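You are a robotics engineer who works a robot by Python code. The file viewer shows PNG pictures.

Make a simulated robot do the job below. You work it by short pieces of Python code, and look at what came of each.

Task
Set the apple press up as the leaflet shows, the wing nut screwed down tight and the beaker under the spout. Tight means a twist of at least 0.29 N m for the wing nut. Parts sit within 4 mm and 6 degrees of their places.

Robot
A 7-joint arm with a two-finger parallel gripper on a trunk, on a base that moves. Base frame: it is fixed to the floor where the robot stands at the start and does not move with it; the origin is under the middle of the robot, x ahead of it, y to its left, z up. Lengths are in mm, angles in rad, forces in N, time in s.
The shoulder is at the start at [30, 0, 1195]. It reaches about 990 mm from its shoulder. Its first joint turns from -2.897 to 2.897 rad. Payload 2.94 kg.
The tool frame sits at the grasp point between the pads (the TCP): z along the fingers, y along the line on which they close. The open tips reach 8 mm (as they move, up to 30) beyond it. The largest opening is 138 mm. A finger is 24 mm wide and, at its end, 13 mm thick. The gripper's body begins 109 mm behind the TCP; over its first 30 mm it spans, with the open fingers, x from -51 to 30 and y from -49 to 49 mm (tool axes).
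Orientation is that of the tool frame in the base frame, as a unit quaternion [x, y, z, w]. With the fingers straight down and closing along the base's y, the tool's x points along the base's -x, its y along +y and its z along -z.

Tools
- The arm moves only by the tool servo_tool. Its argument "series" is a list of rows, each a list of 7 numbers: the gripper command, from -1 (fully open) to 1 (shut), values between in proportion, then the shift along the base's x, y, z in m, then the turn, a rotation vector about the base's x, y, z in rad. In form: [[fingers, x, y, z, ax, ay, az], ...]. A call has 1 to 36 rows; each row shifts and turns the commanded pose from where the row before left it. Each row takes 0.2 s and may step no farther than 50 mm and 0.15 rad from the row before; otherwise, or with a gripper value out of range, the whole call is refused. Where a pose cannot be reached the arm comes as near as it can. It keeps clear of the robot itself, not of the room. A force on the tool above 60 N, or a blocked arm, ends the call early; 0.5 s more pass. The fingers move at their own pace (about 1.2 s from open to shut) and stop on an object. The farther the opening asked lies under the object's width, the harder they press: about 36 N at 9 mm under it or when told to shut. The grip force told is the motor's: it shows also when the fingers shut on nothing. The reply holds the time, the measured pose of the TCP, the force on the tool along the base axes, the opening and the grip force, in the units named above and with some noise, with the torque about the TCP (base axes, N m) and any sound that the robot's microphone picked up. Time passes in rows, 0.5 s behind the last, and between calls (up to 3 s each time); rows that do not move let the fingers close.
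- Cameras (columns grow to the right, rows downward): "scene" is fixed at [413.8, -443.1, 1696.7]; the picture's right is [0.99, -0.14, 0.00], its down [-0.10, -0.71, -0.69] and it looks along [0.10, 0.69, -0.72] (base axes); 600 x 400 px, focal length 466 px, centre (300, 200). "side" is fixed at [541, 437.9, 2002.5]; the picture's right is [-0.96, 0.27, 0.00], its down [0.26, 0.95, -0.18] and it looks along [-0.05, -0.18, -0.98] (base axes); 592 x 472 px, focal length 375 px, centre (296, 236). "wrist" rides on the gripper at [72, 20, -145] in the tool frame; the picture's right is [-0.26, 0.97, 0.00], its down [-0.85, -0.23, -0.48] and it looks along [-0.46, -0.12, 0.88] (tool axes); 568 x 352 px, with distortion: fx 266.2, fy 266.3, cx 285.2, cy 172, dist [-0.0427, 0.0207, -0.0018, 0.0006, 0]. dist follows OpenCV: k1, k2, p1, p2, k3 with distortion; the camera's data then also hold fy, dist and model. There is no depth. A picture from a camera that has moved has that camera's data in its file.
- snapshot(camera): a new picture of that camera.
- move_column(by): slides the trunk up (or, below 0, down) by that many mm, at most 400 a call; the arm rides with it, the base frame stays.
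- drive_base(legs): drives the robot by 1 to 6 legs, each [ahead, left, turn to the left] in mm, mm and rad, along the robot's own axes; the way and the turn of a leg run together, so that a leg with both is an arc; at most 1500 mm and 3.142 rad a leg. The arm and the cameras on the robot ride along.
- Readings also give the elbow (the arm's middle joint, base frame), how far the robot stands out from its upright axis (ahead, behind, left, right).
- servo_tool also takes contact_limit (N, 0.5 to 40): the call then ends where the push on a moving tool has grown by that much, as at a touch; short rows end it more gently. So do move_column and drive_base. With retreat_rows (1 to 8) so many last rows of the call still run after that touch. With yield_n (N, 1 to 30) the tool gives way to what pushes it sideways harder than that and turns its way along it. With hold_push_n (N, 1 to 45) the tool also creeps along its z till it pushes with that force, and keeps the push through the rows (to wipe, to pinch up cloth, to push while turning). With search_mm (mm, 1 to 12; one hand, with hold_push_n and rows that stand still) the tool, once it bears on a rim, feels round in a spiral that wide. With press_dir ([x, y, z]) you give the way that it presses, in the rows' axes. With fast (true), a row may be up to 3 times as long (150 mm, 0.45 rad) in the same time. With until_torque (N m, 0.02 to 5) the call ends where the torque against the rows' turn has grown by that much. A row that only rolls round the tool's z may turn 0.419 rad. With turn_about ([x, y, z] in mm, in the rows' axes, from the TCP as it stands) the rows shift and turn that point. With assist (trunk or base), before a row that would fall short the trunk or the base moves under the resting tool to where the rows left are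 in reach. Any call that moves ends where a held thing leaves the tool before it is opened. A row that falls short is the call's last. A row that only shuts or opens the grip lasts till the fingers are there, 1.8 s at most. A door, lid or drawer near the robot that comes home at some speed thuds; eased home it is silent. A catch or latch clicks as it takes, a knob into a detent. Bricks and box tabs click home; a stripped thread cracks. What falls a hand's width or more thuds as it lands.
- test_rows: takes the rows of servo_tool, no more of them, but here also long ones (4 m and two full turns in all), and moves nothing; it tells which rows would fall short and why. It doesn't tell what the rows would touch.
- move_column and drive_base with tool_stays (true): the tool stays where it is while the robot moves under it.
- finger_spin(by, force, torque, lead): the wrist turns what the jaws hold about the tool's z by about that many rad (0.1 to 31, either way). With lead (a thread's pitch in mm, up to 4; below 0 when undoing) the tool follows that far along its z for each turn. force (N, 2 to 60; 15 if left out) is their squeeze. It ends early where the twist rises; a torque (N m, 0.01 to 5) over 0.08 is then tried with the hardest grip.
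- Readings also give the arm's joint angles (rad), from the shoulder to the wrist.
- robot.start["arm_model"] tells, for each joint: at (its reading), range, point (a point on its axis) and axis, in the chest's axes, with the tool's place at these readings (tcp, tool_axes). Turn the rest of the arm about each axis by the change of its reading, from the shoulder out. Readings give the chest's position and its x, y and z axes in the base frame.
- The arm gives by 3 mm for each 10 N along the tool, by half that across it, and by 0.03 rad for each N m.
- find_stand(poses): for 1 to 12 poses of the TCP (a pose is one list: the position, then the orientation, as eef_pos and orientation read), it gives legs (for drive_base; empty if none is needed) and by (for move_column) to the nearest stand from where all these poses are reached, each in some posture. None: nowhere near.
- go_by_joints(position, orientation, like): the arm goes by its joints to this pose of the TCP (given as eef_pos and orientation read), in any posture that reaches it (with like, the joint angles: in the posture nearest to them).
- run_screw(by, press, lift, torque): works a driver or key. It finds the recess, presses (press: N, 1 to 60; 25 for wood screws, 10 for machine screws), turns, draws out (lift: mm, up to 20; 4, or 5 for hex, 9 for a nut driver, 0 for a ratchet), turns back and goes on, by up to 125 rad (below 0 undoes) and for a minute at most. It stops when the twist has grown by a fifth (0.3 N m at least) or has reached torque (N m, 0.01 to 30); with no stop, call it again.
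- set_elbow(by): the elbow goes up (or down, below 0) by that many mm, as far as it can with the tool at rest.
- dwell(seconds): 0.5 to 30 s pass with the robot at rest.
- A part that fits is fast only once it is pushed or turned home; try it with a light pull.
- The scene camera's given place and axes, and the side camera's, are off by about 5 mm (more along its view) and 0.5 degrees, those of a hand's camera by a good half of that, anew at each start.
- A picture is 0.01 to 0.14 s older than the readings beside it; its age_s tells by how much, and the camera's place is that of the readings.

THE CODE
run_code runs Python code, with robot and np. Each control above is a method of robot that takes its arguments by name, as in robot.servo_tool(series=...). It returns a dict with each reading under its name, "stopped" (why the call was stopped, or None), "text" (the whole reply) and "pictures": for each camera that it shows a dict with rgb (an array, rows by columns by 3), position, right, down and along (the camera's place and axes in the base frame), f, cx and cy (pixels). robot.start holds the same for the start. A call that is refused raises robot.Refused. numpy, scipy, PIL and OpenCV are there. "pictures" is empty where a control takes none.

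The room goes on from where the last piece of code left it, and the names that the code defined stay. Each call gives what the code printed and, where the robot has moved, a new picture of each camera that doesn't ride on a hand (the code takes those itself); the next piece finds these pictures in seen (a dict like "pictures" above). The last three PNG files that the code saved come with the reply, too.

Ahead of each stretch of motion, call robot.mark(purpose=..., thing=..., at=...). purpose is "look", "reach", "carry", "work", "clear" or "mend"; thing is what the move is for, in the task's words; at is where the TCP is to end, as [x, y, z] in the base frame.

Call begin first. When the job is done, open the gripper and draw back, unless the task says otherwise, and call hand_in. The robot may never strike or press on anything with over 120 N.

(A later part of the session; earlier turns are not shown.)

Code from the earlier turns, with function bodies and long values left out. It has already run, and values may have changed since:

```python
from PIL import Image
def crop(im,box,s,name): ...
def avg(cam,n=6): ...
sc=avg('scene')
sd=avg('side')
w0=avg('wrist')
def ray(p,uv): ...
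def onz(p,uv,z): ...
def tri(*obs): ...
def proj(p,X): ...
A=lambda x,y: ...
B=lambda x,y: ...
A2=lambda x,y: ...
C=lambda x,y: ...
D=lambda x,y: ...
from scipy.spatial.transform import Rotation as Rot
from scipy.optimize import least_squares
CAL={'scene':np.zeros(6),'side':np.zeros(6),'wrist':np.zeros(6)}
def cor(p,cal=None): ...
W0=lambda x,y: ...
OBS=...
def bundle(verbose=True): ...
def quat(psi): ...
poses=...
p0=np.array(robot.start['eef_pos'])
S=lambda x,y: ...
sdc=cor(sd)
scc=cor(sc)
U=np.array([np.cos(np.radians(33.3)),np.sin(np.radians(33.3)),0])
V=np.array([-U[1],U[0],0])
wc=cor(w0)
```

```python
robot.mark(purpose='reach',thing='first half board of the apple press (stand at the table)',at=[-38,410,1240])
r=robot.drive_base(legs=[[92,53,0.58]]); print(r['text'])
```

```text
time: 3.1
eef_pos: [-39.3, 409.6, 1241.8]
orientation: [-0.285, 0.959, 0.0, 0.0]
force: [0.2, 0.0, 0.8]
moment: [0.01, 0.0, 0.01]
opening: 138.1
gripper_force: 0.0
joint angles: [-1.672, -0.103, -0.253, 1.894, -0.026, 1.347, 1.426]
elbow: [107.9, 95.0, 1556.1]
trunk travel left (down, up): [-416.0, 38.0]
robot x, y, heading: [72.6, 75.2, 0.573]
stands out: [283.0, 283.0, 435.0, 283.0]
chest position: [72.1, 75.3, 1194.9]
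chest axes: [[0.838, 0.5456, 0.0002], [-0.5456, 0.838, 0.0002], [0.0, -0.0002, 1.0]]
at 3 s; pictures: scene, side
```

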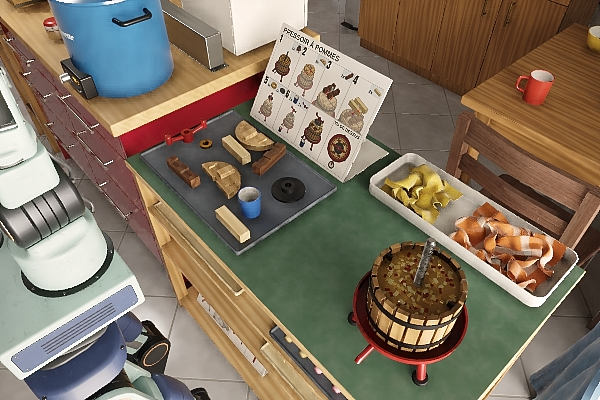

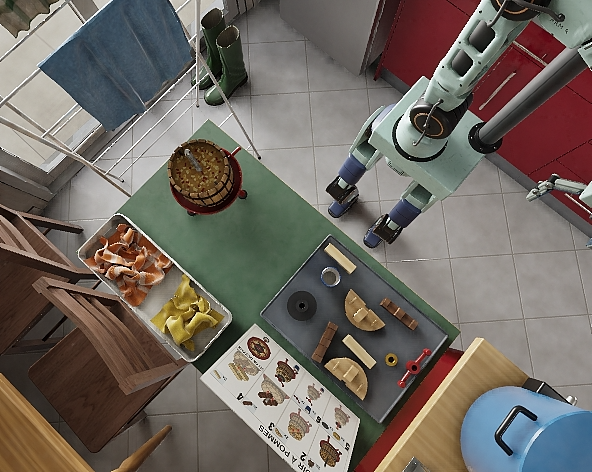

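```python
ST={'r':r,'g':-1.0}
def yaw(q):
    M=Rot.from_quat(q).as_matrix(); return np.degrees(np.arctan2(-M[1,0],-M[0,0]))
ST['p']=np.array(r['eef_pos']); ST['R']=Rot.from_quat(r['orientation']); ST['psi']=yaw(r['orientation'])
G=lambda mm: float(np.clip(1-mm/69.0,-1,1))
def snap(cam='wrist',n=3):
    p=avg(cam,n); p['name']=cam; p['tcp']=np.array(ST['r']['eef_pos']); return p
def path(pts,rad=60):
    pts=[np.array(p,float) for p in pts]; out=[pts[0]]
    for i in range(1,len(pts)-1):
        a,b,c=pts[i-1:i+2]; la,lc=np.linalg.norm(b-a),np.linalg.norm(c-b)
        rr=rad[i-1] if hasattr(rad,'__len__') else rad
        ra=min(rr,la*(0.5 if i>1 else 0.9)); rc=min(rr,lc*(0.5 if i<len(pts)-2 else 0.9))
        s=b+(a-b)*ra/la; e=b+(c-b)*rc/lc
        out+=[(1-t)**2*s+2*t*(1-t)*b+t*t*e for t in np.linspace(0,1,15)]
    out.append(pts[-1]); out=np.array(out); L=np.r_[0,np.cumsum(np.linalg.norm(np.diff(out,axis=0),axis=1))]
    return out,L
def plan(pts,psi=None,g=None,step=40,rad=60,span=(0,1),gspan=(0,.6),nmin=2):
    pp,L=path([ST['p']]+list(pts),rad); psi=ST['psi'] if psi is None else psi; g=ST['g'] if g is None else g
    dpsi=np.radians(psi-ST['psi'])
    n=nmin
    while True:
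        k=np.arange(n)+.5; w=np.minimum(1,np.minimum(k,n-k)/2.2); s=np.r_[0,np.cumsum(w)]/w.sum()
        Q=np.stack([np.interp(s*L[-1],L,pp[:,j]) for j in range(3)],1) if L[-1]>1e-9 else np.tile(pp[0],(n+1,1))
        a=np.clip((s-span[0])/(span[1]-span[0]),0,1)*dpsi
        if np.linalg.norm(np.diff(Q,axis=0),axis=1).max()<=step and np.abs(np.diff(a)).max()<=0.14: break
        n+=1
    gs=ST['g']+(g-ST['g'])*np.clip((s[1:]-gspan[0])/(gspan[1]-gspan[0]),0,1)
    return [[float(gs[i]),*map(float,(Q[i+1]-Q[i])/1000),0.,0.,float(a[i+1]-a[i])] for i in range(n)],Q[-1],psi,g
def show(r):
    print('stop:',r['stopped'],'| pos',r['eef_pos'],'yaw %.1f'%yaw(r['orientation']),'tilt',np.degrees(Rot.from_quat(r['orientation']).as_matrix()[:2,2]).round(2),'F',r['force'],'M',r['moment'],'open',r['opening'],'gf',r['gripper_force'],'\n   J',r['joint angles'],'chest',r['chest position'],
      [l for l in r['text'].split('\n') if l.split(':')[0] not in ('time','eef_pos','orientation','force','moment','opening','gripper_force','joint angles','elbow','trunk travel left (down, up)','robot x, y, heading','stands out','chest position','chest axes')])
def go(pts,psi=None,g=None,step=40,rad=60,span=(0,1),gspan=(0,.6),nmin=2,test=False,still=0,**kw):
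    rows,pe,psi,g=plan(pts,psi,g,step,rad,span,gspan,nmin); rows+=[[g,0,0,0,0,0,0]]*still
    t=robot.test_rows(series=rows)['text']
    if test: print(len(rows),t); return
    if 'every row is in reach' not in t: raise RuntimeError(t)
    r=robot.servo_tool(series=rows,**kw); ST['r']=r; ST['g']=g
    if r['stopped']: ST['p']=np.array(r['eef_pos']); ST['psi']+=(yaw(r['orientation'])-ST['psi']+180)%360-180
    else: ST['p']=pe; ST['psi']=psi
    show(r); return r
def grip(g,n=1):
    r=robot.servo_tool(series=[[g,0,0,0,0,0,0]]*n); ST['r']=r; ST['g']=g; show(r); return r
w1=snap()
print(onz(sdc,B(634,510),842), onz(sdc,B(577,860),842))
go([[345,510,965]],psi=27.3,g=G(50),test=True)
crop(w1['rgb'],(0,0,568,352),2.5,'a.png')
```

```text
[355.751 515.028 842.   ] [431.862 668.052 842.   ]
15 every row is in reach
at 3 s; pictures: scene, side, a.png
```

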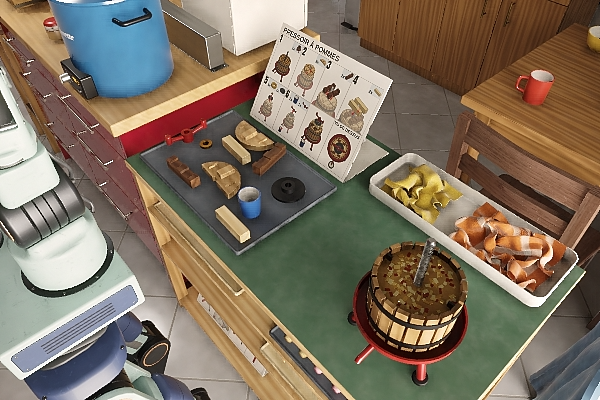

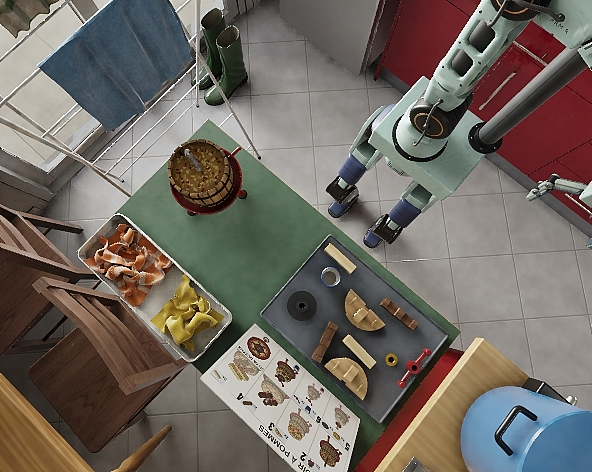

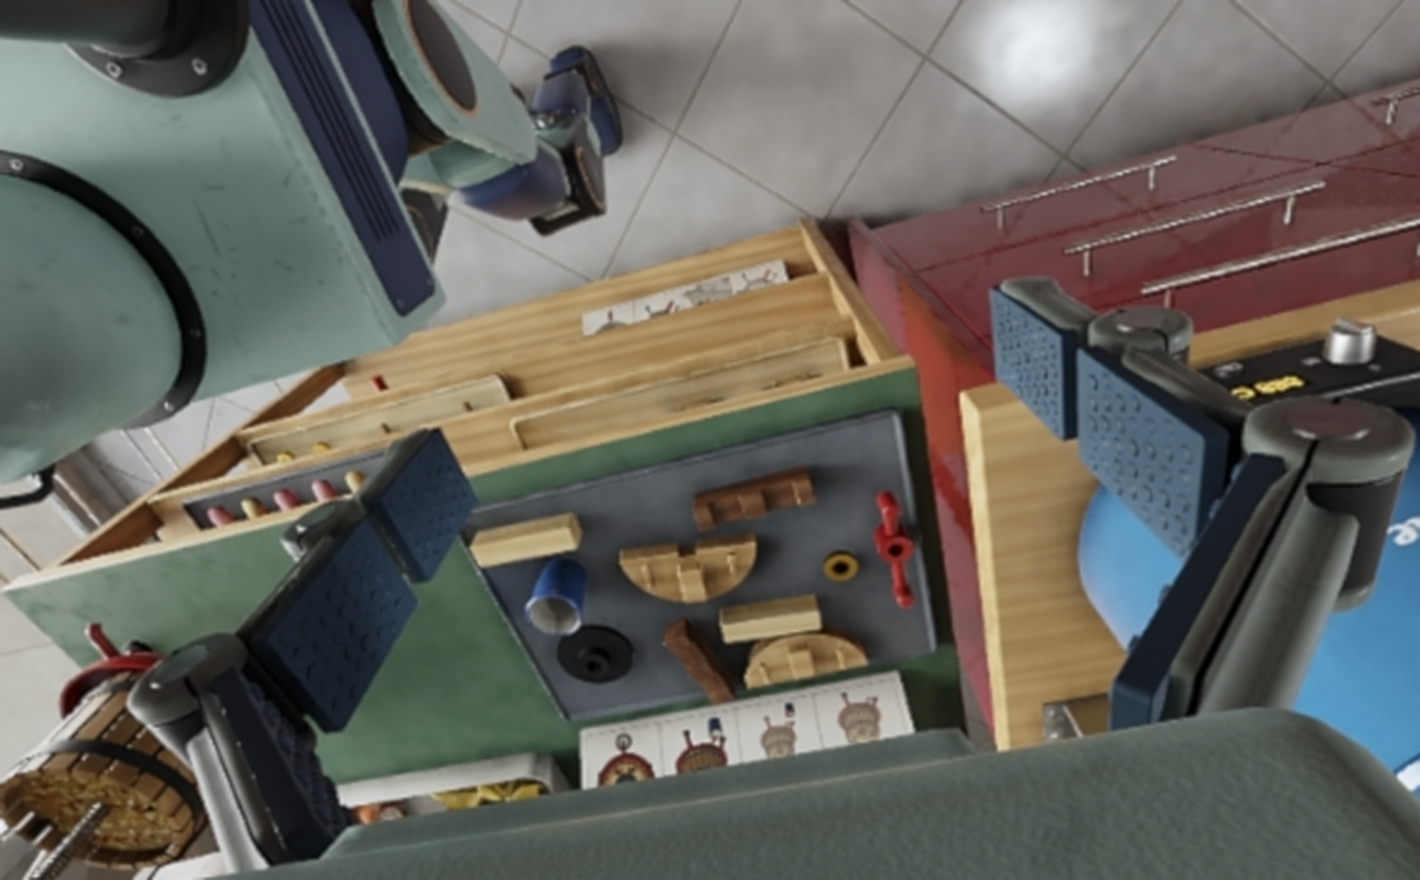

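```python
robot.mark(purpose='reach',thing='first half board',at=[355,515,860])
go([[355,515,935]],psi=27.3,g=G(50))
w2=snap(); crop(w2['rgb'],(0,0,568,352),2.5,'a.png')
s2=snap('scene'); crop(s2['rgb'],(150,60,290,220),7,'b.png')
```

```text
stop: None | pos [355.4, 517.6, 935.1] yaw 27.4 tilt [0.08 0.14] F [-0.4, 0.0, -0.1] M [0.01, -0.04, 0.04] open 50.2 gf 0.0 
   J [-2.838, -1.025, -2.056, 1.792, -1.065, 1.044, 1.311] chest [72.2, 75.7, 1194.5] ["joints allow a turn about the tool's z of: [1.571, -4.363]"]
at 8 s; pictures: scene, side, a.png, b.png
```

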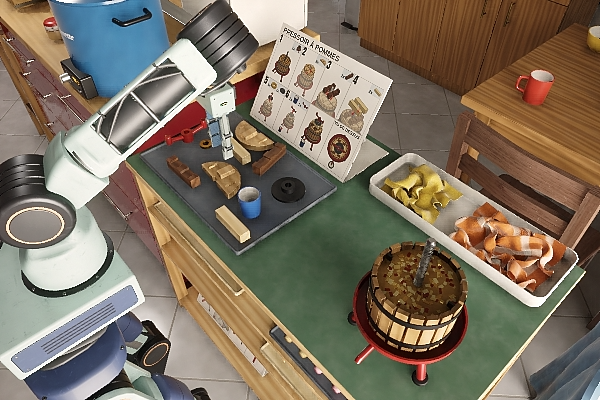

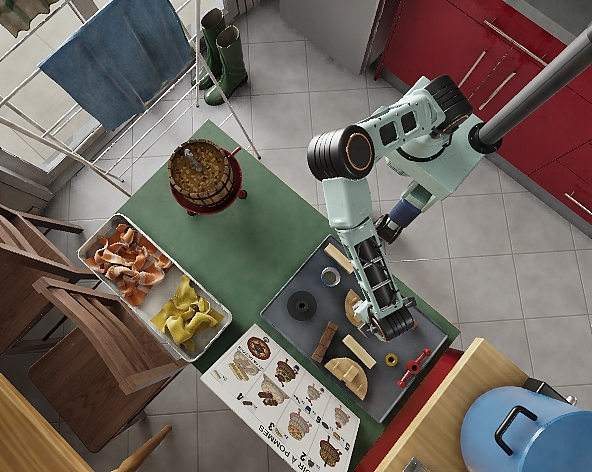

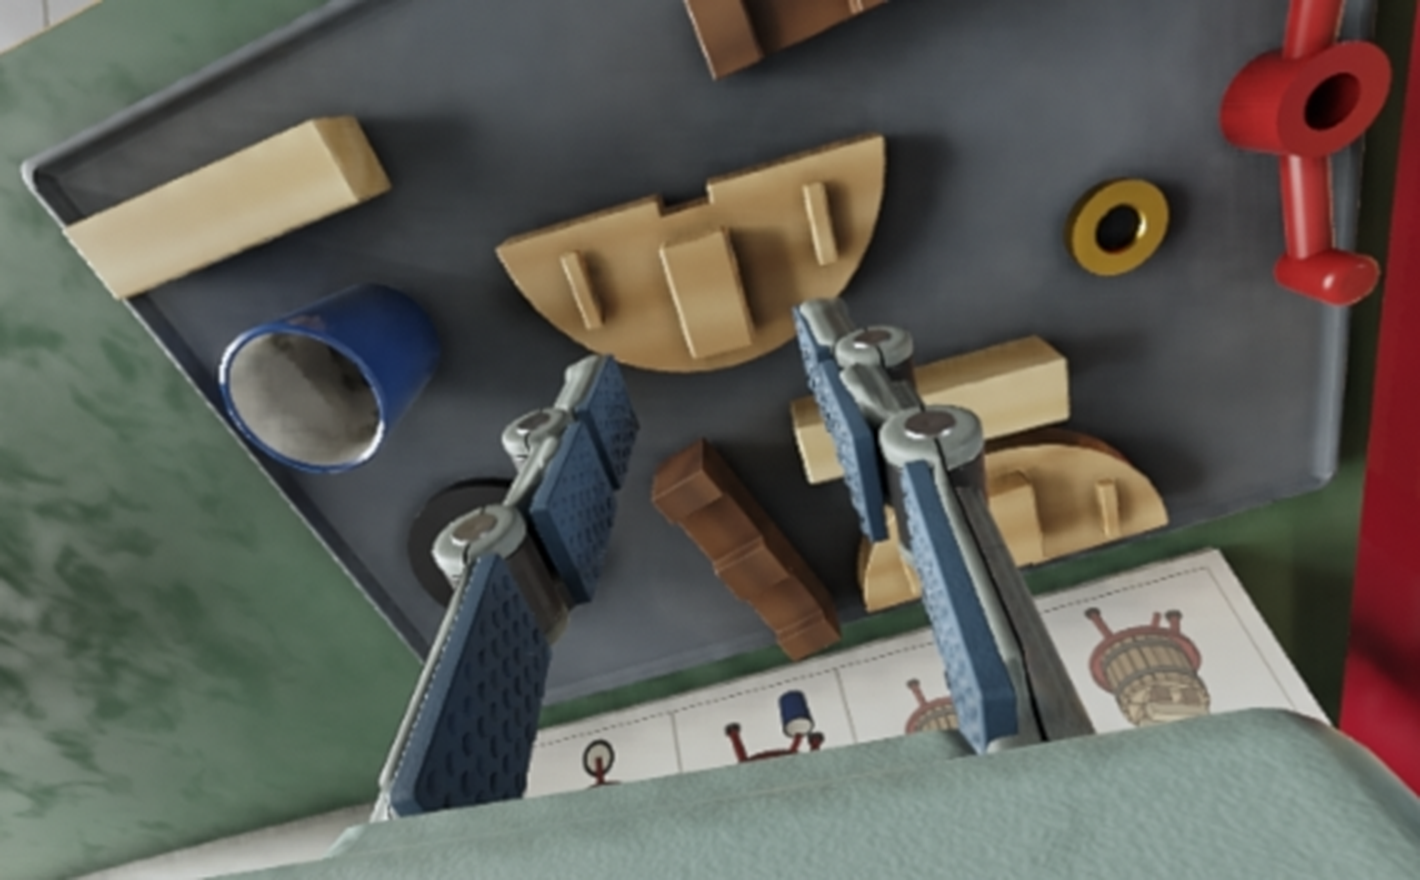

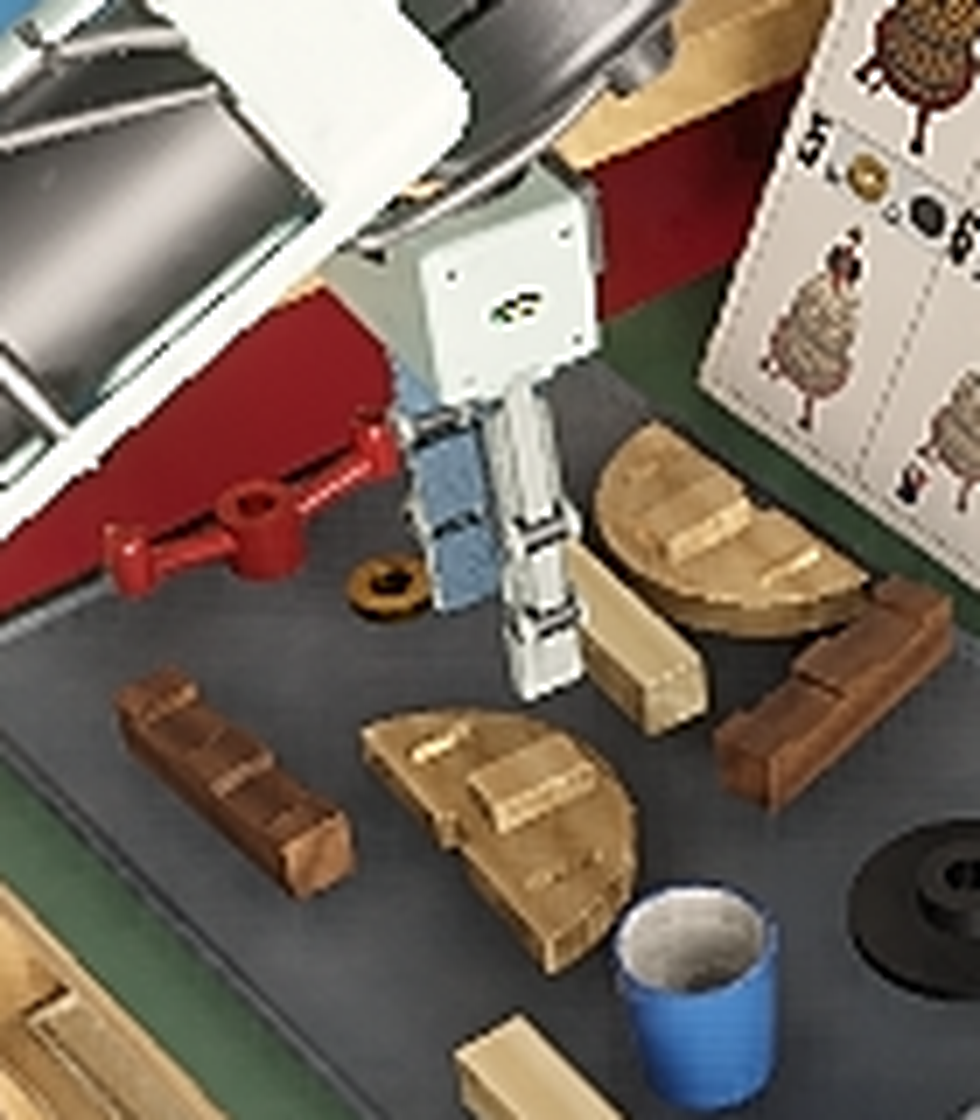

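```python
crop(w2['rgb'],(190,40,370,200),8,'a.png')
crop(w1['rgb'],(175,155,395,305),6.5,'b.png')
crop(s2['rgb'],(195,130,255,205),16,'c.png')
print(w2['position'],ST['p'])
```

```text
[ 282.9  501.3 1080.7] [355. 515. 935.]
at 8 s; pictures: a.png, b.png, c.png
```

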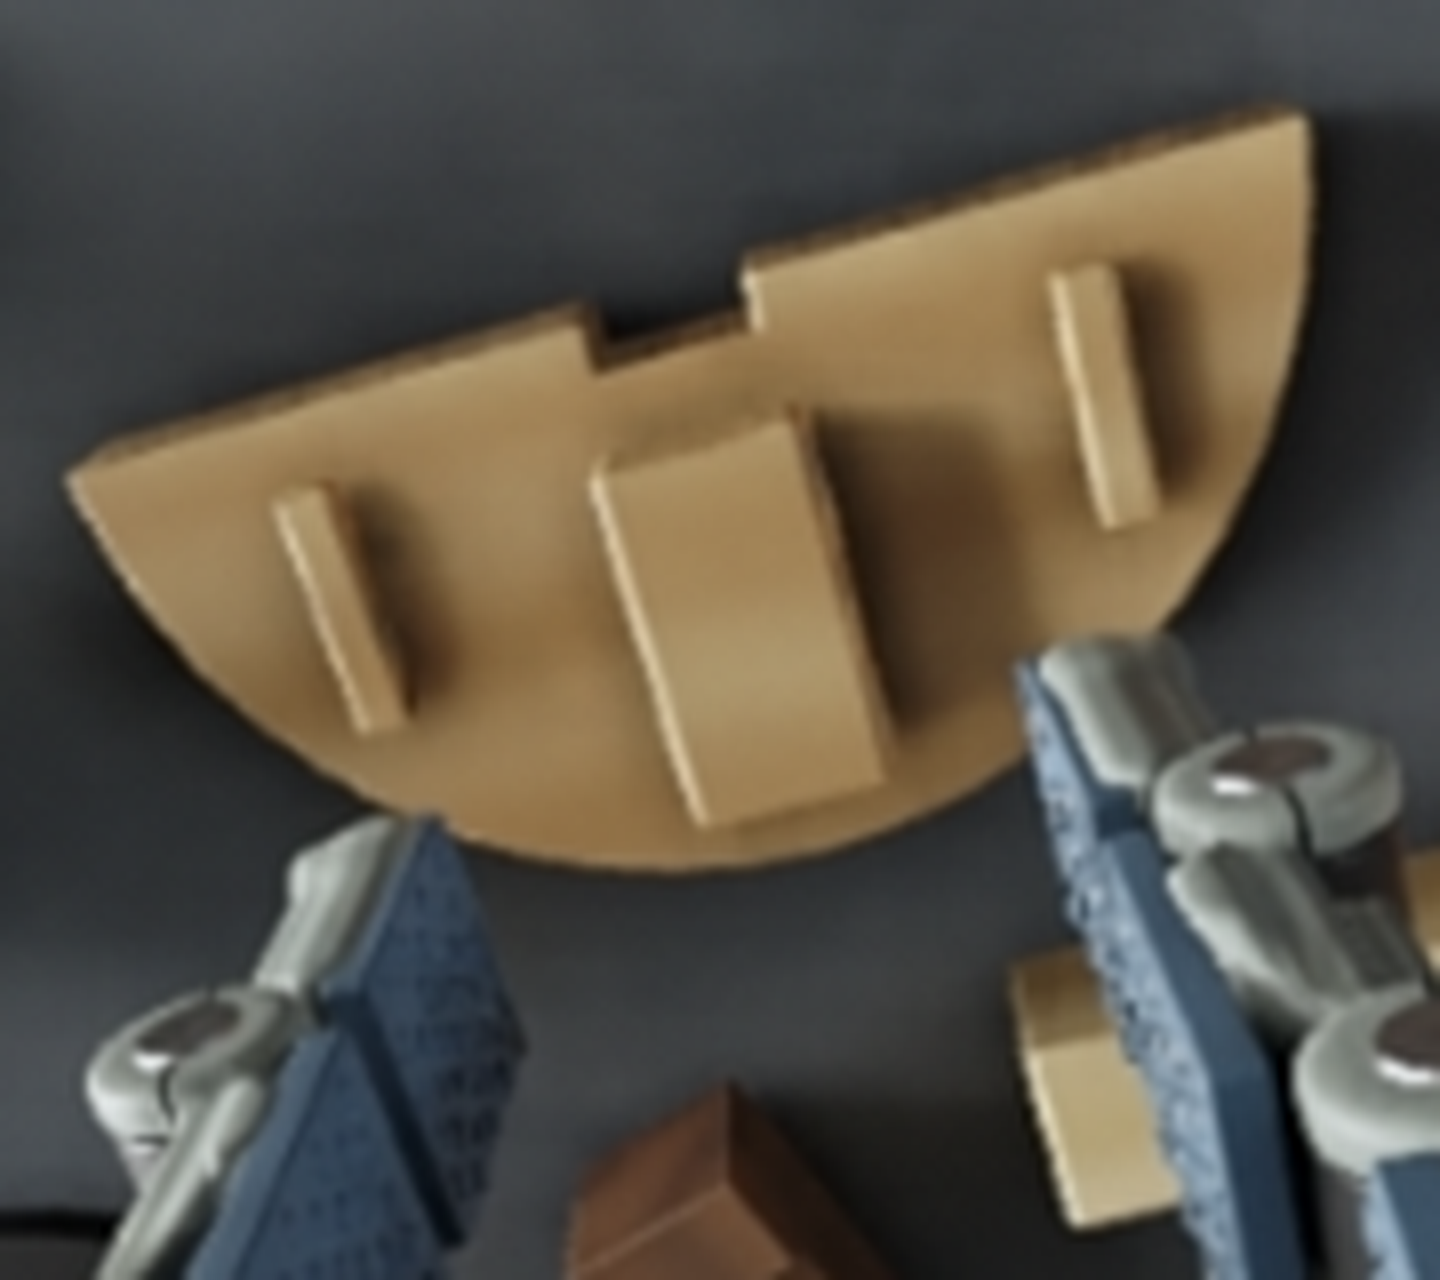

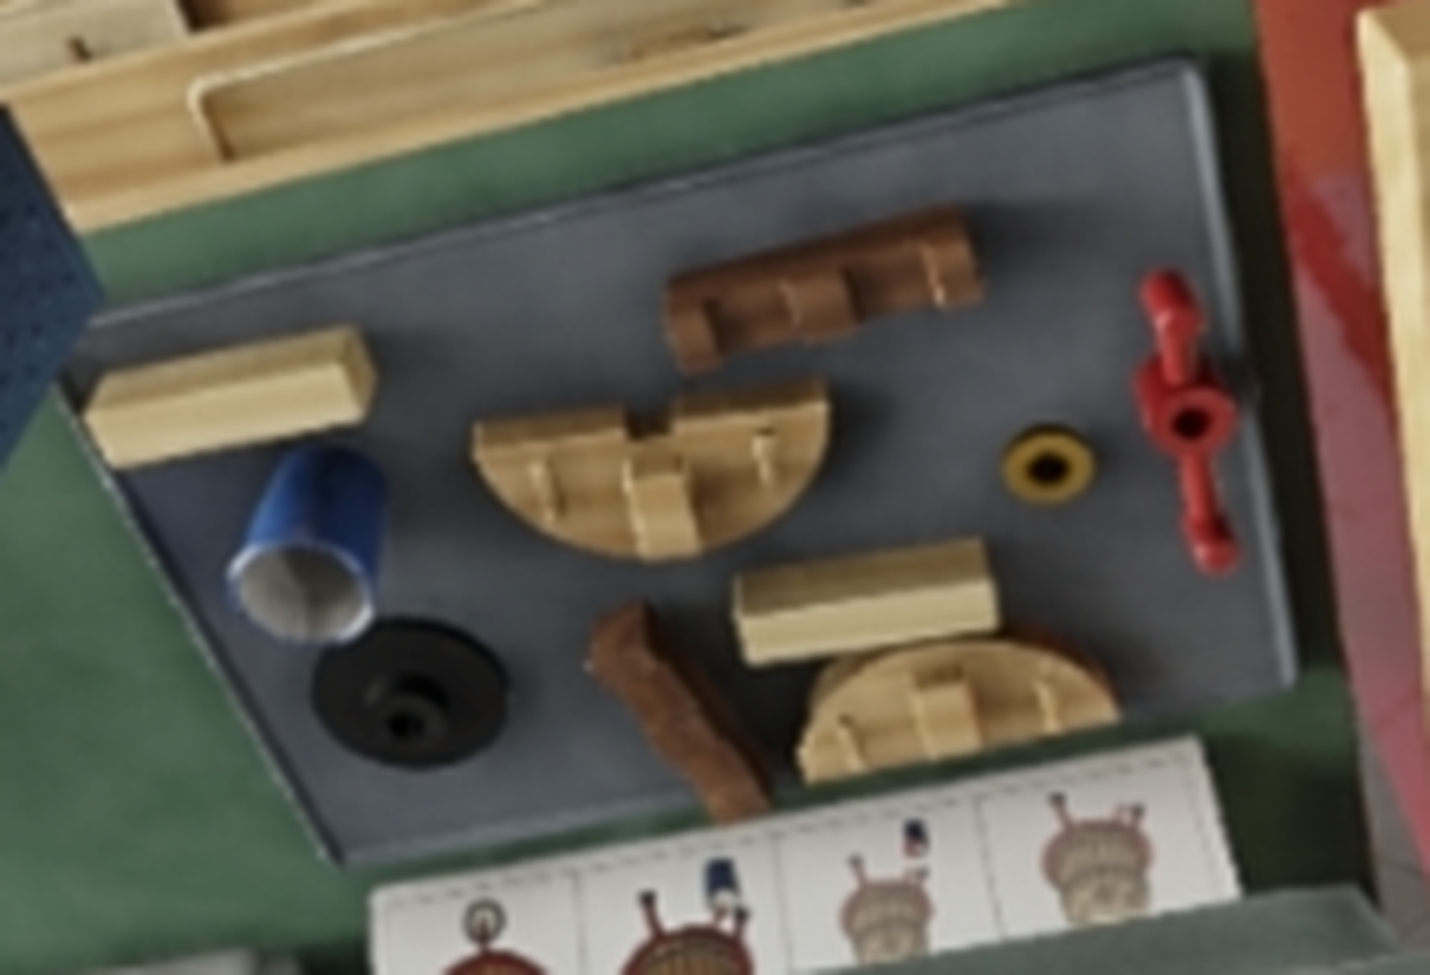

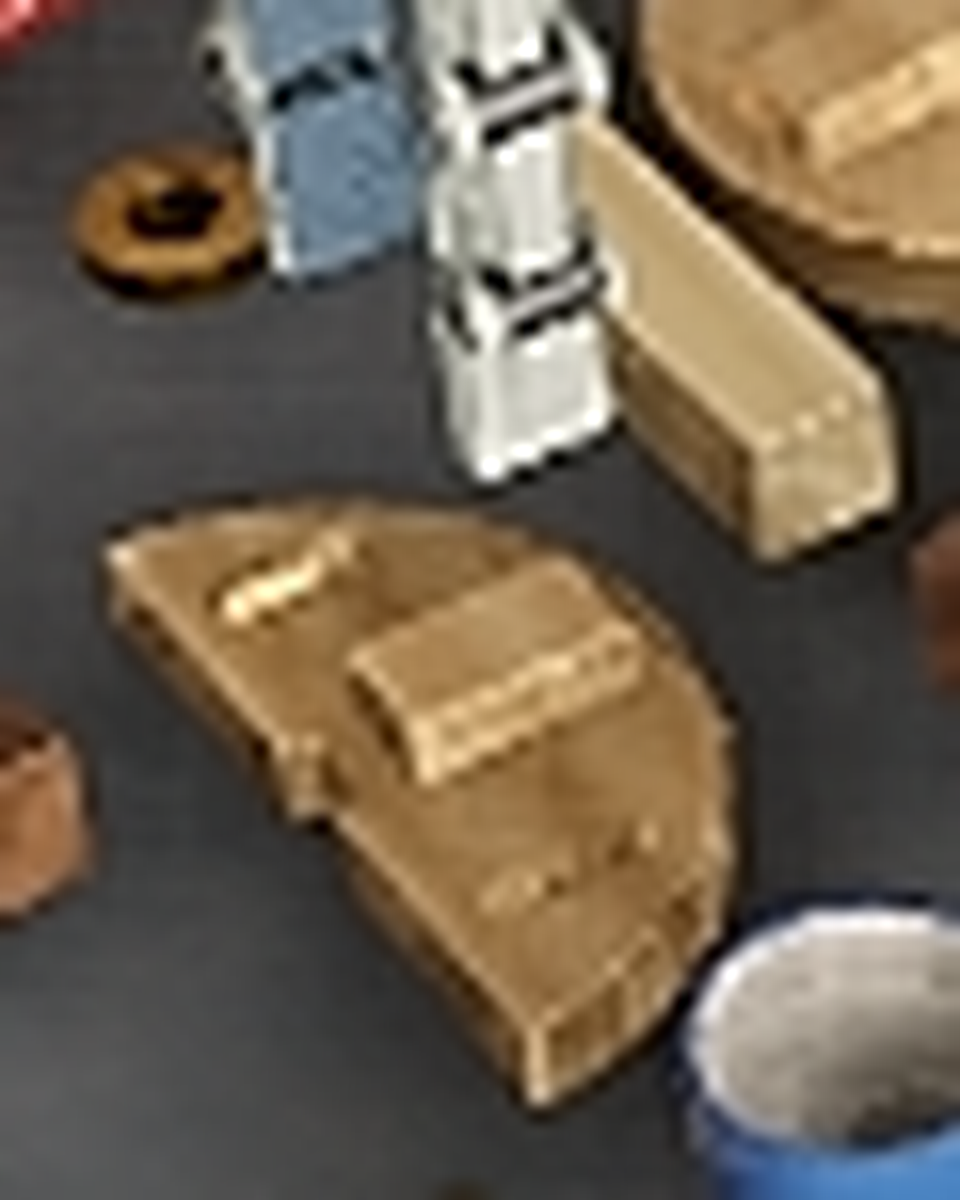

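```python
W2=lambda x,y:(190+x/8,40+y/8); F=lambda x,y:(x/2.5,y/2.5); W1=lambda x,y:(175+x/6.5,155+y/6.5); S2=lambda x,y:(195+x/16,130+y/16)
def add(n,*o): OBS.setdefault(n,[]).extend(o)
add('H1a',(w2,W2(1309,117)),(w1,W1(830,402))); add('H1b',(w2,W2(66,478)),(w1,W1(473,450)))
add('washer',(w2,F(1120,227)),(w1,W1(1049,467))); add('nut',(w2,F(1333,100)),(w1,W1(1191,423)))
add('beaker',(w2,F(303,399)),(w1,W1(301,590))); add('plate',(w1,W1(404,724)))
add('tray1',(w2,F(22,168))); add('tray3',(w1,W1(1194,60))); add('tray4',(w1,W1(1298,684)),(w2,F(1337,484))); add('tray2',(w1,W1(335,866)))
add('H2a',(w2,F(1168,523)),(w1,W1(1122,718))); add('H2b',(w2,F(868,612)),(w1,W1(807,783)))
add('leafBR',(w1,W1(371,890)))
add('h1',(w2,W2(592,481)),(w1,W1(627,481)),(s2,S2(412,728))); add('h2',(w2,W2(790,424)),(w1,W1(685,472)),(s2,S2(350,657)))
add('h3',(w2,W2(884,778)),(w1,W1(699,552)),(s2,S2(568,555))); add('h4',(w2,W2(701,829)),(w1,W1(642,559)),(s2,S2(635,625)))
P=bundle()
def tool(r=None):
    r=r or ST['r']; return np.array(r['eef_pos']),Rot.from_quat(r['orientation']).as_matrix()
t,Rm=tool(); wc=cor(w2)
for n,uv,yy in [('Lnear',W2(440,818),-25.1),('Lfar',W2(526,1045),-25.1),('Rnear',W2(1016,665),25.1)]:
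    o,d=ray(wc,uv); o=Rm.T@(o-t); d=Rm.T@d; print(n,[o+d*(zz-o[2])/d[2] for zz in (15,20,25,30)])
X,e=tri((wc,W2(1016,665)),(cor(s2),S2(297,280))); print(Rm.T@(X-t),e)
```

```text
{'scene': array([ 1.867, -1.476,  0.355,  0.007,  0.392, -0.236]), 'side': array([ 0.736, -0.015,  8.52 , -0.083,  0.079, -0.229]), 'wrist': array([-1.025,  2.725,  1.944,  0.149,  0.045, -0.055])} wrist sd [1.582 1.765 2.808 0.063 0.071 0.124]
tray1 [372.6 249.  813.1] [1.5 1.6 3.3] [0.5, 0.2, 0.6, 0.7]
tray2 [650.7 432.7 815.9] [2.3 1.9 4. ] [0.4, 0.2, 0.5, 0.2]
tray3 [112.1 644.9 813.6] [1.6 1.8 3.8] [0.3, 0.5, 0.4, 0.4]
tray4 [389.  826.8 819.6] [1.8 2.5 3.8] [0.6, 0.6, 0.9, 0.6]
plate [518.8 441.  834.3] [1.9 1.8 3.7] [0.2, 0.4, 0.3, 0.3]
washer [303.  666.2 819.2] [1.5 2.  3.8] [0.1, 0.2, 0.1, 0.1]
nut [249.2 702.1 839.9] [1.5 1.7 3.5] [0.1, 0.3, 0.5, 0.2, 0.3]
beaker [414.6 381.7 872.2] [1.6 1.5 3.3] [0.6, 0.3, 0.1, 0.6, 0.4]
H1a [292.1 563.6 829.1] [1.4 1.6 3.7] [0.3, 0.3, 0.1, 0.2]
H1b [360.2 433.2 828.5] [1.5 1.4 3.5] [0.2, 0.4, 0.6, 0.4, 0.2]
H2a [420.4 749.5 830.6] [1.8 2.2 3.8] [0.6, 0.3, 0.7, 0.5]
H2b [503.1 628.5 830.1] [2.  1.8 3.7] [0.2, 0.3, 0.2, 0.3]
top [ 700.9   -1.3 1107.7] [2.4 2.4 3.3] [0.0, 0.0]
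spout [579.9 -82.8 881.4] [2.1 2.4 4. ] [0.3, 0.2, 1.2]
foot1 [611.9  43.8 806.9] [2.2 2.2 4.2] [0.4, 0.3, 0.6]
leafBR [673.5 455.6 808.7] [2.3 2.  4. ] [0.2, 0.2, 0.7, 0.5]
h1 [344.6 494.6 842. ] [1.5 1.5 3.6] [0.0, 0.3, 0.2]
h2 [334.2 515.  840.7] [1.5 1.5 3.6] [0.2, 0.5, 0.1]
h3 [372.  534.6 841.8] [1.6 1.6 3.7] [0.2, 0.3, 0.1]
h4 [382.7 514.5 842.2] [1.7 1.6 3.6] [0.3, 0.7, 0.0]
Lnear [array([ 13.66 , -24.644,  15.   ]), array([ 11.947, -25.952,  20.   ]), array([ 10.235, -27.259,  25.   ]), array([  8.522, -28.567,  30.   ])]
Lfar [array([ -7.846, -24.402,  15.   ]), array([-10.229, -25.702,  20.   ]), array([-12.612, -27.002,  25.   ]), array([-14.996, -28.302,  30.   ])]
Rnear [array([13.966, 22.836, 15.   ]), array([12.263, 23.01 , 20.   ]), array([10.56 , 23.183, 25.   ]), array([ 8.857, 23.356, 30.   ])]
[10.916 23.336 26.753] [0.9073383556164839, 0.9073383556163234]
at 8 s; pictures: none, as the robot has not moved
```

```python
def multi(items,name):
    ims=[Image.fromarray(im).crop(b).resize((int((b[2]-b[0])*s),int((b[3]-b[1])*s)),Image.LANCZOS) for im,b,s in items]
    I=Image.new('RGB',(sum(i.width for i in ims),max(i.height for i in ims))); x=0
    for i in ims: I.paste(i,(x,0)); x+=i.width
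    I.save(name)
multi([(w0['rgb'],(150,155,210,225),10),(w0['rgb'],(380,100,440,170),10)],'a.png')
multi([(w1['rgb'],(150,155,210,225),10),(w1['rgb'],(380,100,440,170),10)],'b.png')
```

```text
at 8 s; pictures: a.png, b.png
```

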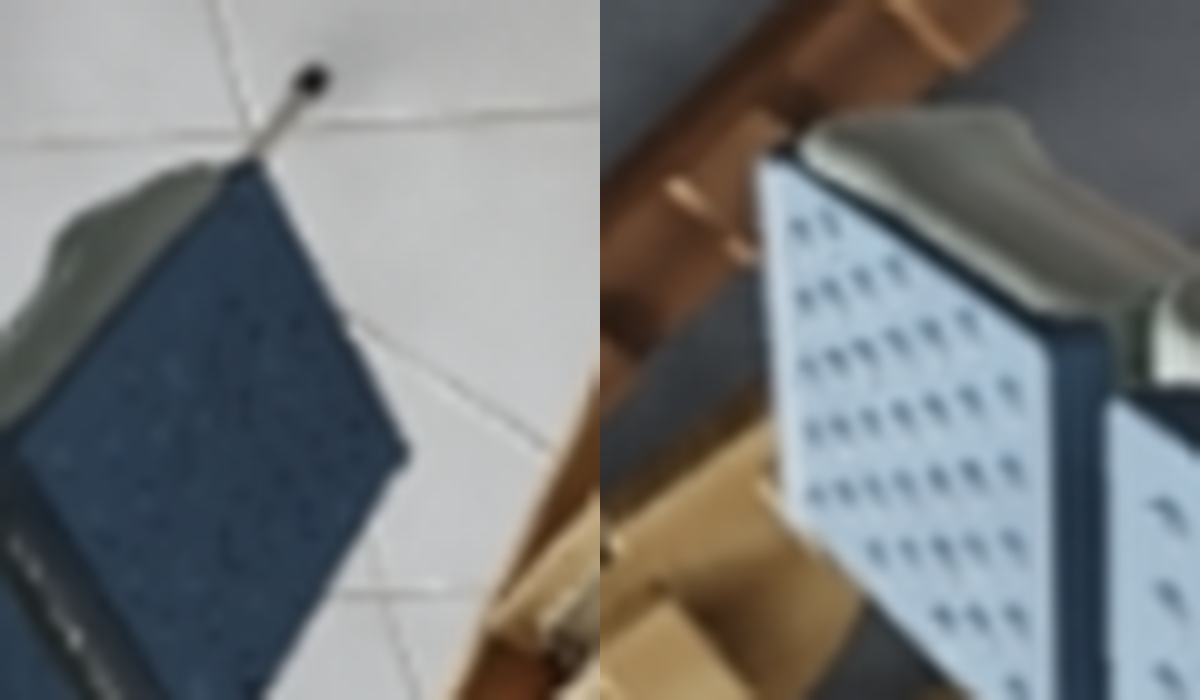

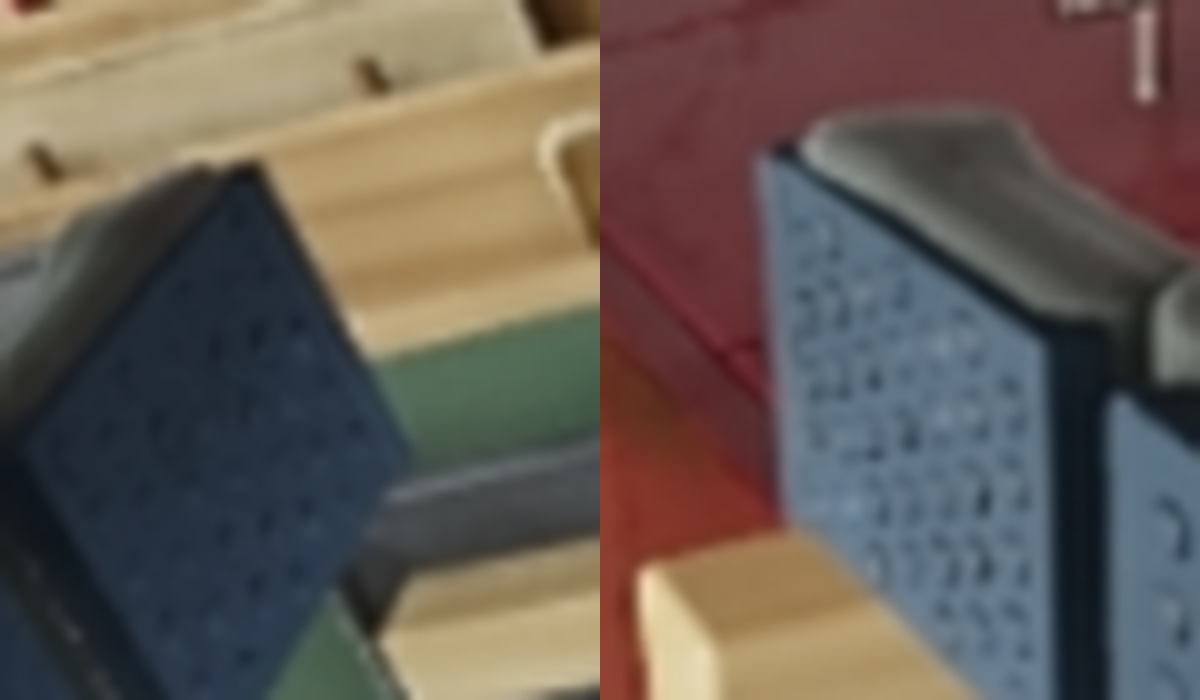

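```python
for i in range(3):
    q=robot.snapshot(camera='wrist')['pictures']['wrist']; print(q['position'],q['right']*1000,q['along']*1000)
R0=np.array(robot.start['arm_model']['tool_axes']).T
print([R0.T@w0[k]*1000 for k in ('right','down','along')],[Rm.T@w2[k]*1000 for k in ('right','down','along')], Rm.T@(w2['position']-t), R0.T@(w0['position']-robot.start['eef_pos']))
al=np.array([-0.4600,-0.1236,0.8792]); al/=np.linalg.norm(al); ri=np.cross(al,[0,0,1.]); ri/=np.linalg.norm(ri); 
if ri[1]<0: ri=-ri
WT={k:w0[k] for k in ('f','fy','cx','cy','dist','name')}; WT.update(position=np.array([72,19.6,-145.3]),right=ri,along=al,down=np.cross(al,ri)); print(WT)
FO=[((1,-1),(176.2,171.2)),((-1,-1),(191.1,200.4)),((1,1),(395.6,115.9)),((-1,1),(398.3,151.0))]
F50=[((1,-1),W2(440,818)),((-1,-1),W2(526,1045)),((1,1),W2(1016,665))]
def bundle(verbose=True,only=None):
    names=[n for n in OBS if len(OBS[n])>1]; X0=[tri(*[(cor(p),uv) for p,uv in OBS[n]])[0] for n in names]
    x0=np.concatenate([CAL['scene'],CAL['side'],CAL['wrist']]+X0+[[11.5,69,8,25.1,25]])
    pri=np.array([4,4,7,.4,.4,.4]*2+[2.2,2.2,3.5,.25,.25,.25])
    def f(x):
        cal={'scene':x[:6],'side':x[6:12],'wrist':x[12:18]}; r=[x[:18]/pri]; cache={}
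        w,yo,zo,y5,z5=x[-5:]; r.append([(yo-69.05)/.4,(zo-8)/1.,(y5-25.1)/.4]); wt=cor(WT,cal)
        for (a,b),uv in FO: r.append((proj(wt,[a*w,b*yo,zo])[0]-uv)/.5)
        for (a,b),uv in F50: r.append((proj(wt,[a*w,b*y5,z5])[0]-uv)/.5)
        for i,n in enumerate(names):
            X=x[18+3*i:21+3*i]
            for p,uv in OBS[n]:
                s=0.5 if p['name']!='wrist' else np.hypot(0.6,0.4*266/np.linalg.norm(X-p['position']))
                if id(p) not in cache: cache[id(p)]=cor(p,cal)
                r.append((proj(cache[id(p)],X)[0]-uv)/s)
        return np.concatenate(r)
    s=least_squares(f,x0,loss='soft_l1',f_scale=2); x=s.x
    CAL.update({'scene':x[:6],'side':x[6:12],'wrist':x[12:18]})
    sd_=np.sqrt(np.diag(np.linalg.inv(s.jac.T@s.jac)))
    P={n:x[18+3*i:21+3*i] for i,n in enumerate(names)}
    if verbose:
        print(CAL, 'wrist sd',sd_[12:18],'fing',x[-5:],s.fun[18:35].round(1))
        for i,n in enumerate(names):
            if only is None or n in only: print(n,P[n].round(1),sd_[18+3*i:21+3*i].round(1),[round(float(np.linalg.norm(proj(cor(p),P[n])[0]-uv)),1) for p,uv in OBS[n]])
    return P
P=bundle()
```

```text
[ 282.9  501.3 1080.7] [-210.7  977.5    1.1] [ 464.7  101.1 -879.7]
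[ 282.9  501.3 1080.7] [-210.7  977.5    1.1] [ 464.7  101.1 -879.7]
[ 282.9  501.3 1080.7] [-210.7  977.5    1.1] [ 464.7  101.1 -879.7]
[array([-260.7  ,  965.5  ,   -0.069]), array([-848.895, -229.214, -476.368]), array([-459.824, -124.128,  879.218])] [array([-263.337,  964.653,    0.954]), array([-849.716, -231.451, -473.787]), array([-456.894, -125.654,  880.624])] [  71.505   19.148 -145.745] [  71.971   19.587 -145.303]
{'f': 266.2, 'fy': 266.3, 'cx': 285.2, 'cy': 172.0, 'dist': array([-0.043,  0.021, -0.002,  0.001,  0.   ]), 'name': 'wrist', 'position': array([  72. ,   19.6, -145.3]), 'right': array([-0.259,  0.966,  0.   ]), 'along': array([-0.46 , -0.124,  0.879]), 'down': array([-0.849, -0.228, -0.476])}
{'scene': array([ 0.761, -0.886,  2.527, -0.061,  0.369, -0.188]), 'side': array([ 1.035,  0.431, 12.041, -0.094,  0.142, -0.231]), 'wrist': array([-0.209, -0.17 ,  4.277,  0.139,  0.039, -0.004])} wrist sd [0.251 0.526 1.227 0.059 0.062 0.082] fing [11.493 68.997  7.511 25.106 28.397] [-0.1 -0.5  0.  -0.4 -0.5  0.  -1.1  0.3  0.1  0.   0.8  0.3 -0.7 -0.4 -0.   0.3  0.8]
tray1 [370.9 249.7 809.9] [0.9 1.1 1.8] [0.6, 0.2, 0.8, 0.8]
tray2 [649.2 433.1 812.7] [1.7 1.2 2.5] [0.3, 0.1, 0.4, 0.3]
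tray3 [110.9 645.3 811. ] [0.9 1.4 2.6] [0.2, 0.5, 0.4, 0.6]
tray4 [387.6 827.  816.5] [1.  1.9 2.3] [0.7, 0.6, 0.8, 0.7]
plate [517.3 441.5 831.2] [1.4 1.1 2.3] [0.2, 0.4, 0.2, 0.3]
washer [301.5 666.6 816.2] [0.7 1.4 2.5] [0.1, 0.1, 0.1, 0.1]
nut [247.9 702.4 836.9] [0.7 1.2 2. ] [0.2, 0.3, 0.6, 0.2, 0.3]
beaker [413.  382.3 869. ] [0.9 0.7 1.8] [0.6, 0.3, 0.3, 0.7, 0.5]
H1a [290.6 564.1 826. ] [0.7 0.8 2.4] [0.3, 0.3, 0.1, 0.2]
H1b [358.6 433.8 825.3] [0.8 0.6 2. ] [0.2, 0.4, 0.4, 0.4, 0.3]
H2a [419.  749.8 827.4] [1.1 1.7 2.3] [0.6, 0.4, 0.7, 0.5]
H2b [501.6 628.9 826.8] [1.3 1.1 2.2] [0.2, 0.3, 0.2, 0.3]
top [ 699.6   -0.7 1104.8] [2.1 1.9 2.4] [0.0, 0.0]
spout [578.4 -82.1 878. ] [1.8 1.9 2.8] [0.3, 0.2, 1.2]
foot1 [610.4  44.4 803.6] [1.8 1.6 2.9] [0.4, 0.2, 0.7]
leafBR [672.  455.9 805.5] [1.8 1.3 2.6] [0.2, 0.2, 0.8, 0.7]
h1 [343.  495.1 838.8] [0.8 0.6 2.2] [0.1, 0.3, 0.1]
h2 [332.6 515.5 837.5] [0.8 0.7 2.3] [0.2, 0.4, 0.1]
h3 [370.4 535.1 838.6] [1.  0.8 2.4] [0.2, 0.4, 0.1]
h4 [381.1 514.9 839.1] [1.  0.7 2.3] [0.3, 0.8, 0.0]
at 8 s; pictures: none, as the robot has not moved
```

```python
al=np.array([-0.45982,-0.12413,0.87922]); al/=np.linalg.norm(al); ri=np.cross(al,[0,0,1.]); ri/=np.linalg.norm(ri)
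if ri[1]<0: ri=-ri
WT.update(position=np.array([72.3,19.55,-145.2]),right=ri,along=al,down=np.cross(al,ri))
P=bundle(only=['H1a','H1b','h1','h2','h3','h4'])
MT=np.stack([WT['right'],WT['down'],WT['along']],1)
def tcp(p):
    M=np.stack([p['right'],p['down'],p['along']],1); R=M@MT.T; t=p['position']-R@WT['position']
    return t,R,np.degrees(np.arctan2(-R[1,0],-R[0,0]))
for p in (w0,w1,w2): t,R,y=tcp(p); print(t,y,np.degrees(R[:2,2]))
def circ(Q):
    Q=np.array(Q)[:,:2]; s=least_squares(lambda x:np.linalg.norm(Q-x[:2],axis=1)-x[2],[*Q.mean(0),np.ptp(Q[:,0])/2]); return s.x,np.abs(s.fun).max()
wc=cor(w2)
arc=[(66,478),(130,595),(215,690),(330,778),(500,852),(680,874),(850,845),(980,785),(1200,580),(1270,430),(1308,270),(1309,117)]
c,e=circ([onz(wc,W2(*a),825.7) for a in arc]); print(c,e)
def loc(X,o,psi):
    a=np.radians(psi); d=np.array(X)[:2]-np.array(o)[:2]; return np.array([d@[np.cos(a),np.sin(a)],d@[-np.sin(a),np.cos(a)]])
def wor(o,psi,a,b,z):
    p=np.radians(psi); return np.array([o[0]+a*np.cos(p)-b*np.sin(p),o[1]+a*np.sin(p)+b*np.cos(p),z])
for n,a,z in [('cL',(66,478),825.7),('cR',(1309,117),825.7),('n1',(575,325),825.7),('n2',(594,378),825.7),('n3',(755,333),825.7),('n4',(742,270),825.7),
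  ('r1',(275,500),831),('r2',(325,485),831),('r3',(408,722),831),('r4',(360,735),831),('s1',(1048,275),831),('s2',(1108,262),831),('s3',(1160,515),831),('s4',(1105,530),831),
  ('h1',(592,481),838.5),('h2',(790,424),838.5),('h3',(884,778),838.5),('h4',(701,829),838.5)]:
    print(n,loc(onz(wc,W2(*a),z),c,27.56))
```

```text
{'scene': array([ 1.001, -1.042,  2.551, -0.057,  0.369, -0.208]), 'side': array([ 1.047,  0.481, 11.764, -0.105,  0.13 , -0.243]), 'wrist': array([ 0.036,  0.111,  4.309,  0.144,  0.033, -0.03 ])} wrist sd [0.25  0.522 1.222 0.059 0.062 0.082] fing [11.494 69.018  7.549 25.121 28.501] [-0.1 -0.5  0.1 -0.3 -0.3  0.1 -1.   0.2  0.   0.   0.7  0.3 -0.6 -0.3 -0.   0.3  0.7]
H1a [290.8 564.3 826. ] [0.7 0.8 2.4] [0.3, 0.3, 0.1, 0.2]
H1b [358.8 434.  825.3] [0.8 0.6 2. ] [0.2, 0.4, 0.4, 0.4, 0.3]
h1 [343.2 495.4 838.8] [0.8 0.6 2.2] [0.1, 0.3, 0.1]
h2 [332.8 515.7 837.5] [0.8 0.7 2.3] [0.2, 0.4, 0.1]
h3 [370.6 535.4 838.6] [1.  0.8 2.4] [0.2, 0.4, 0.1]
h4 [381.3 515.2 839. ] [1.  0.7 2.3] [0.3, 0.8, 0.0]
[  90.325  341.339 1240.912] -0.0014391787704328594 [0.01  0.036]
[ -39.732  409.979 1241.76 ] 32.9493936213408 [ 0.064 -0.056]
[355.97  517.172 935.434] 27.269987609137562 [-0.062  0.047]
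[321.597 497.507  73.607] 0.35811268737477064
cL [  3.845 -73.152]
cR [ 3.712 73.558]
n1 [  3.477 -10.215]
n2 [ 9.648 -9.887]
n3 [9.761 9.239]
n4 [2.795 9.646]
r1 [ 11.999 -48.834]
r2 [ 11.937 -42.647]
r3 [ 41.45  -43.091]
r4 [ 41.45  -49.286]
s1 [11.482 42.199]
s2 [11.876 48.84 ]
s3 [40.839 49.282]
s4 [40.88  42.794]
h1 [ 18.198 -11.877]
h2 [18.036 10.968]
h3 [60.888 11.059]
h4 [ 61.37  -11.712]
at 8 s; pictures: none, as the robot has not moved
```

```python
def sync(p):
    t,R,y=tcp(p); print('cmd',ST['p'],round(ST['psi'],2),'actual',t,round(y,2),'tilt',np.degrees(R[:2,2])); ST['p']=t; ST['psi']+=(y-ST['psi']+180)%360-180
sync(w2)
H1c=c[:2].copy(); tg=wor(H1c,27.56,38,-0.2,858.5)
robot.mark(purpose='reach',thing='first half board',at=list(tg))
go([tg+[0,0,30],tg],psi=27.56,g=G(44),step=20,rad=20)
grip(1)
w3=snap(); print(tg,tcp(w3)); crop(w3['rgb'],(0,0,568,352),2.5,'a.png')
```

```text
cmd [355. 515. 935.] 27.3 actual [355.97  517.172 935.434] 27.27 tilt [-0.062  0.047]
stop: None | pos [354.4, 515.0, 856.6] yaw 27.4 tilt [0. 0.] F [0.1, 1.1, 1.0] M [-0.03, 0.02, 0.01] open 44.5 gf 0.0 
   J [-2.859, -1.199, -2.108, 1.784, -1.264, 0.997, 1.407] chest [72.3, 75.7, 1195.2] ["joints allow a turn about the tool's z of: [1.571, -4.363]"]
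stop: None | pos [354.4, 515.0, 856.7] yaw 27.4 tilt [0.11 0.03] F [-0.5, -0.1, -0.3] M [0.01, -0.01, 0.02] open 25.3 gf 35.7 
   J [-2.859, -1.199, -2.107, 1.784, -1.264, 0.997, 1.407] chest [72.3, 75.7, 1195.2] ['mean force: [0.09, 0.21, -0.08]', "joints allow a turn about the tool's z of: [1.571, -4.363]"]
[355.377 514.911 858.5  ] (array([354.85 , 514.292, 856.859]), array([[-0.889, -0.458,  0.001],
       [-0.458,  0.889,  0.001],
       [-0.001,  0.   , -1.   ]]), np.float64(27.23118985757349))
at 11 s; pictures: scene, side, a.png
```

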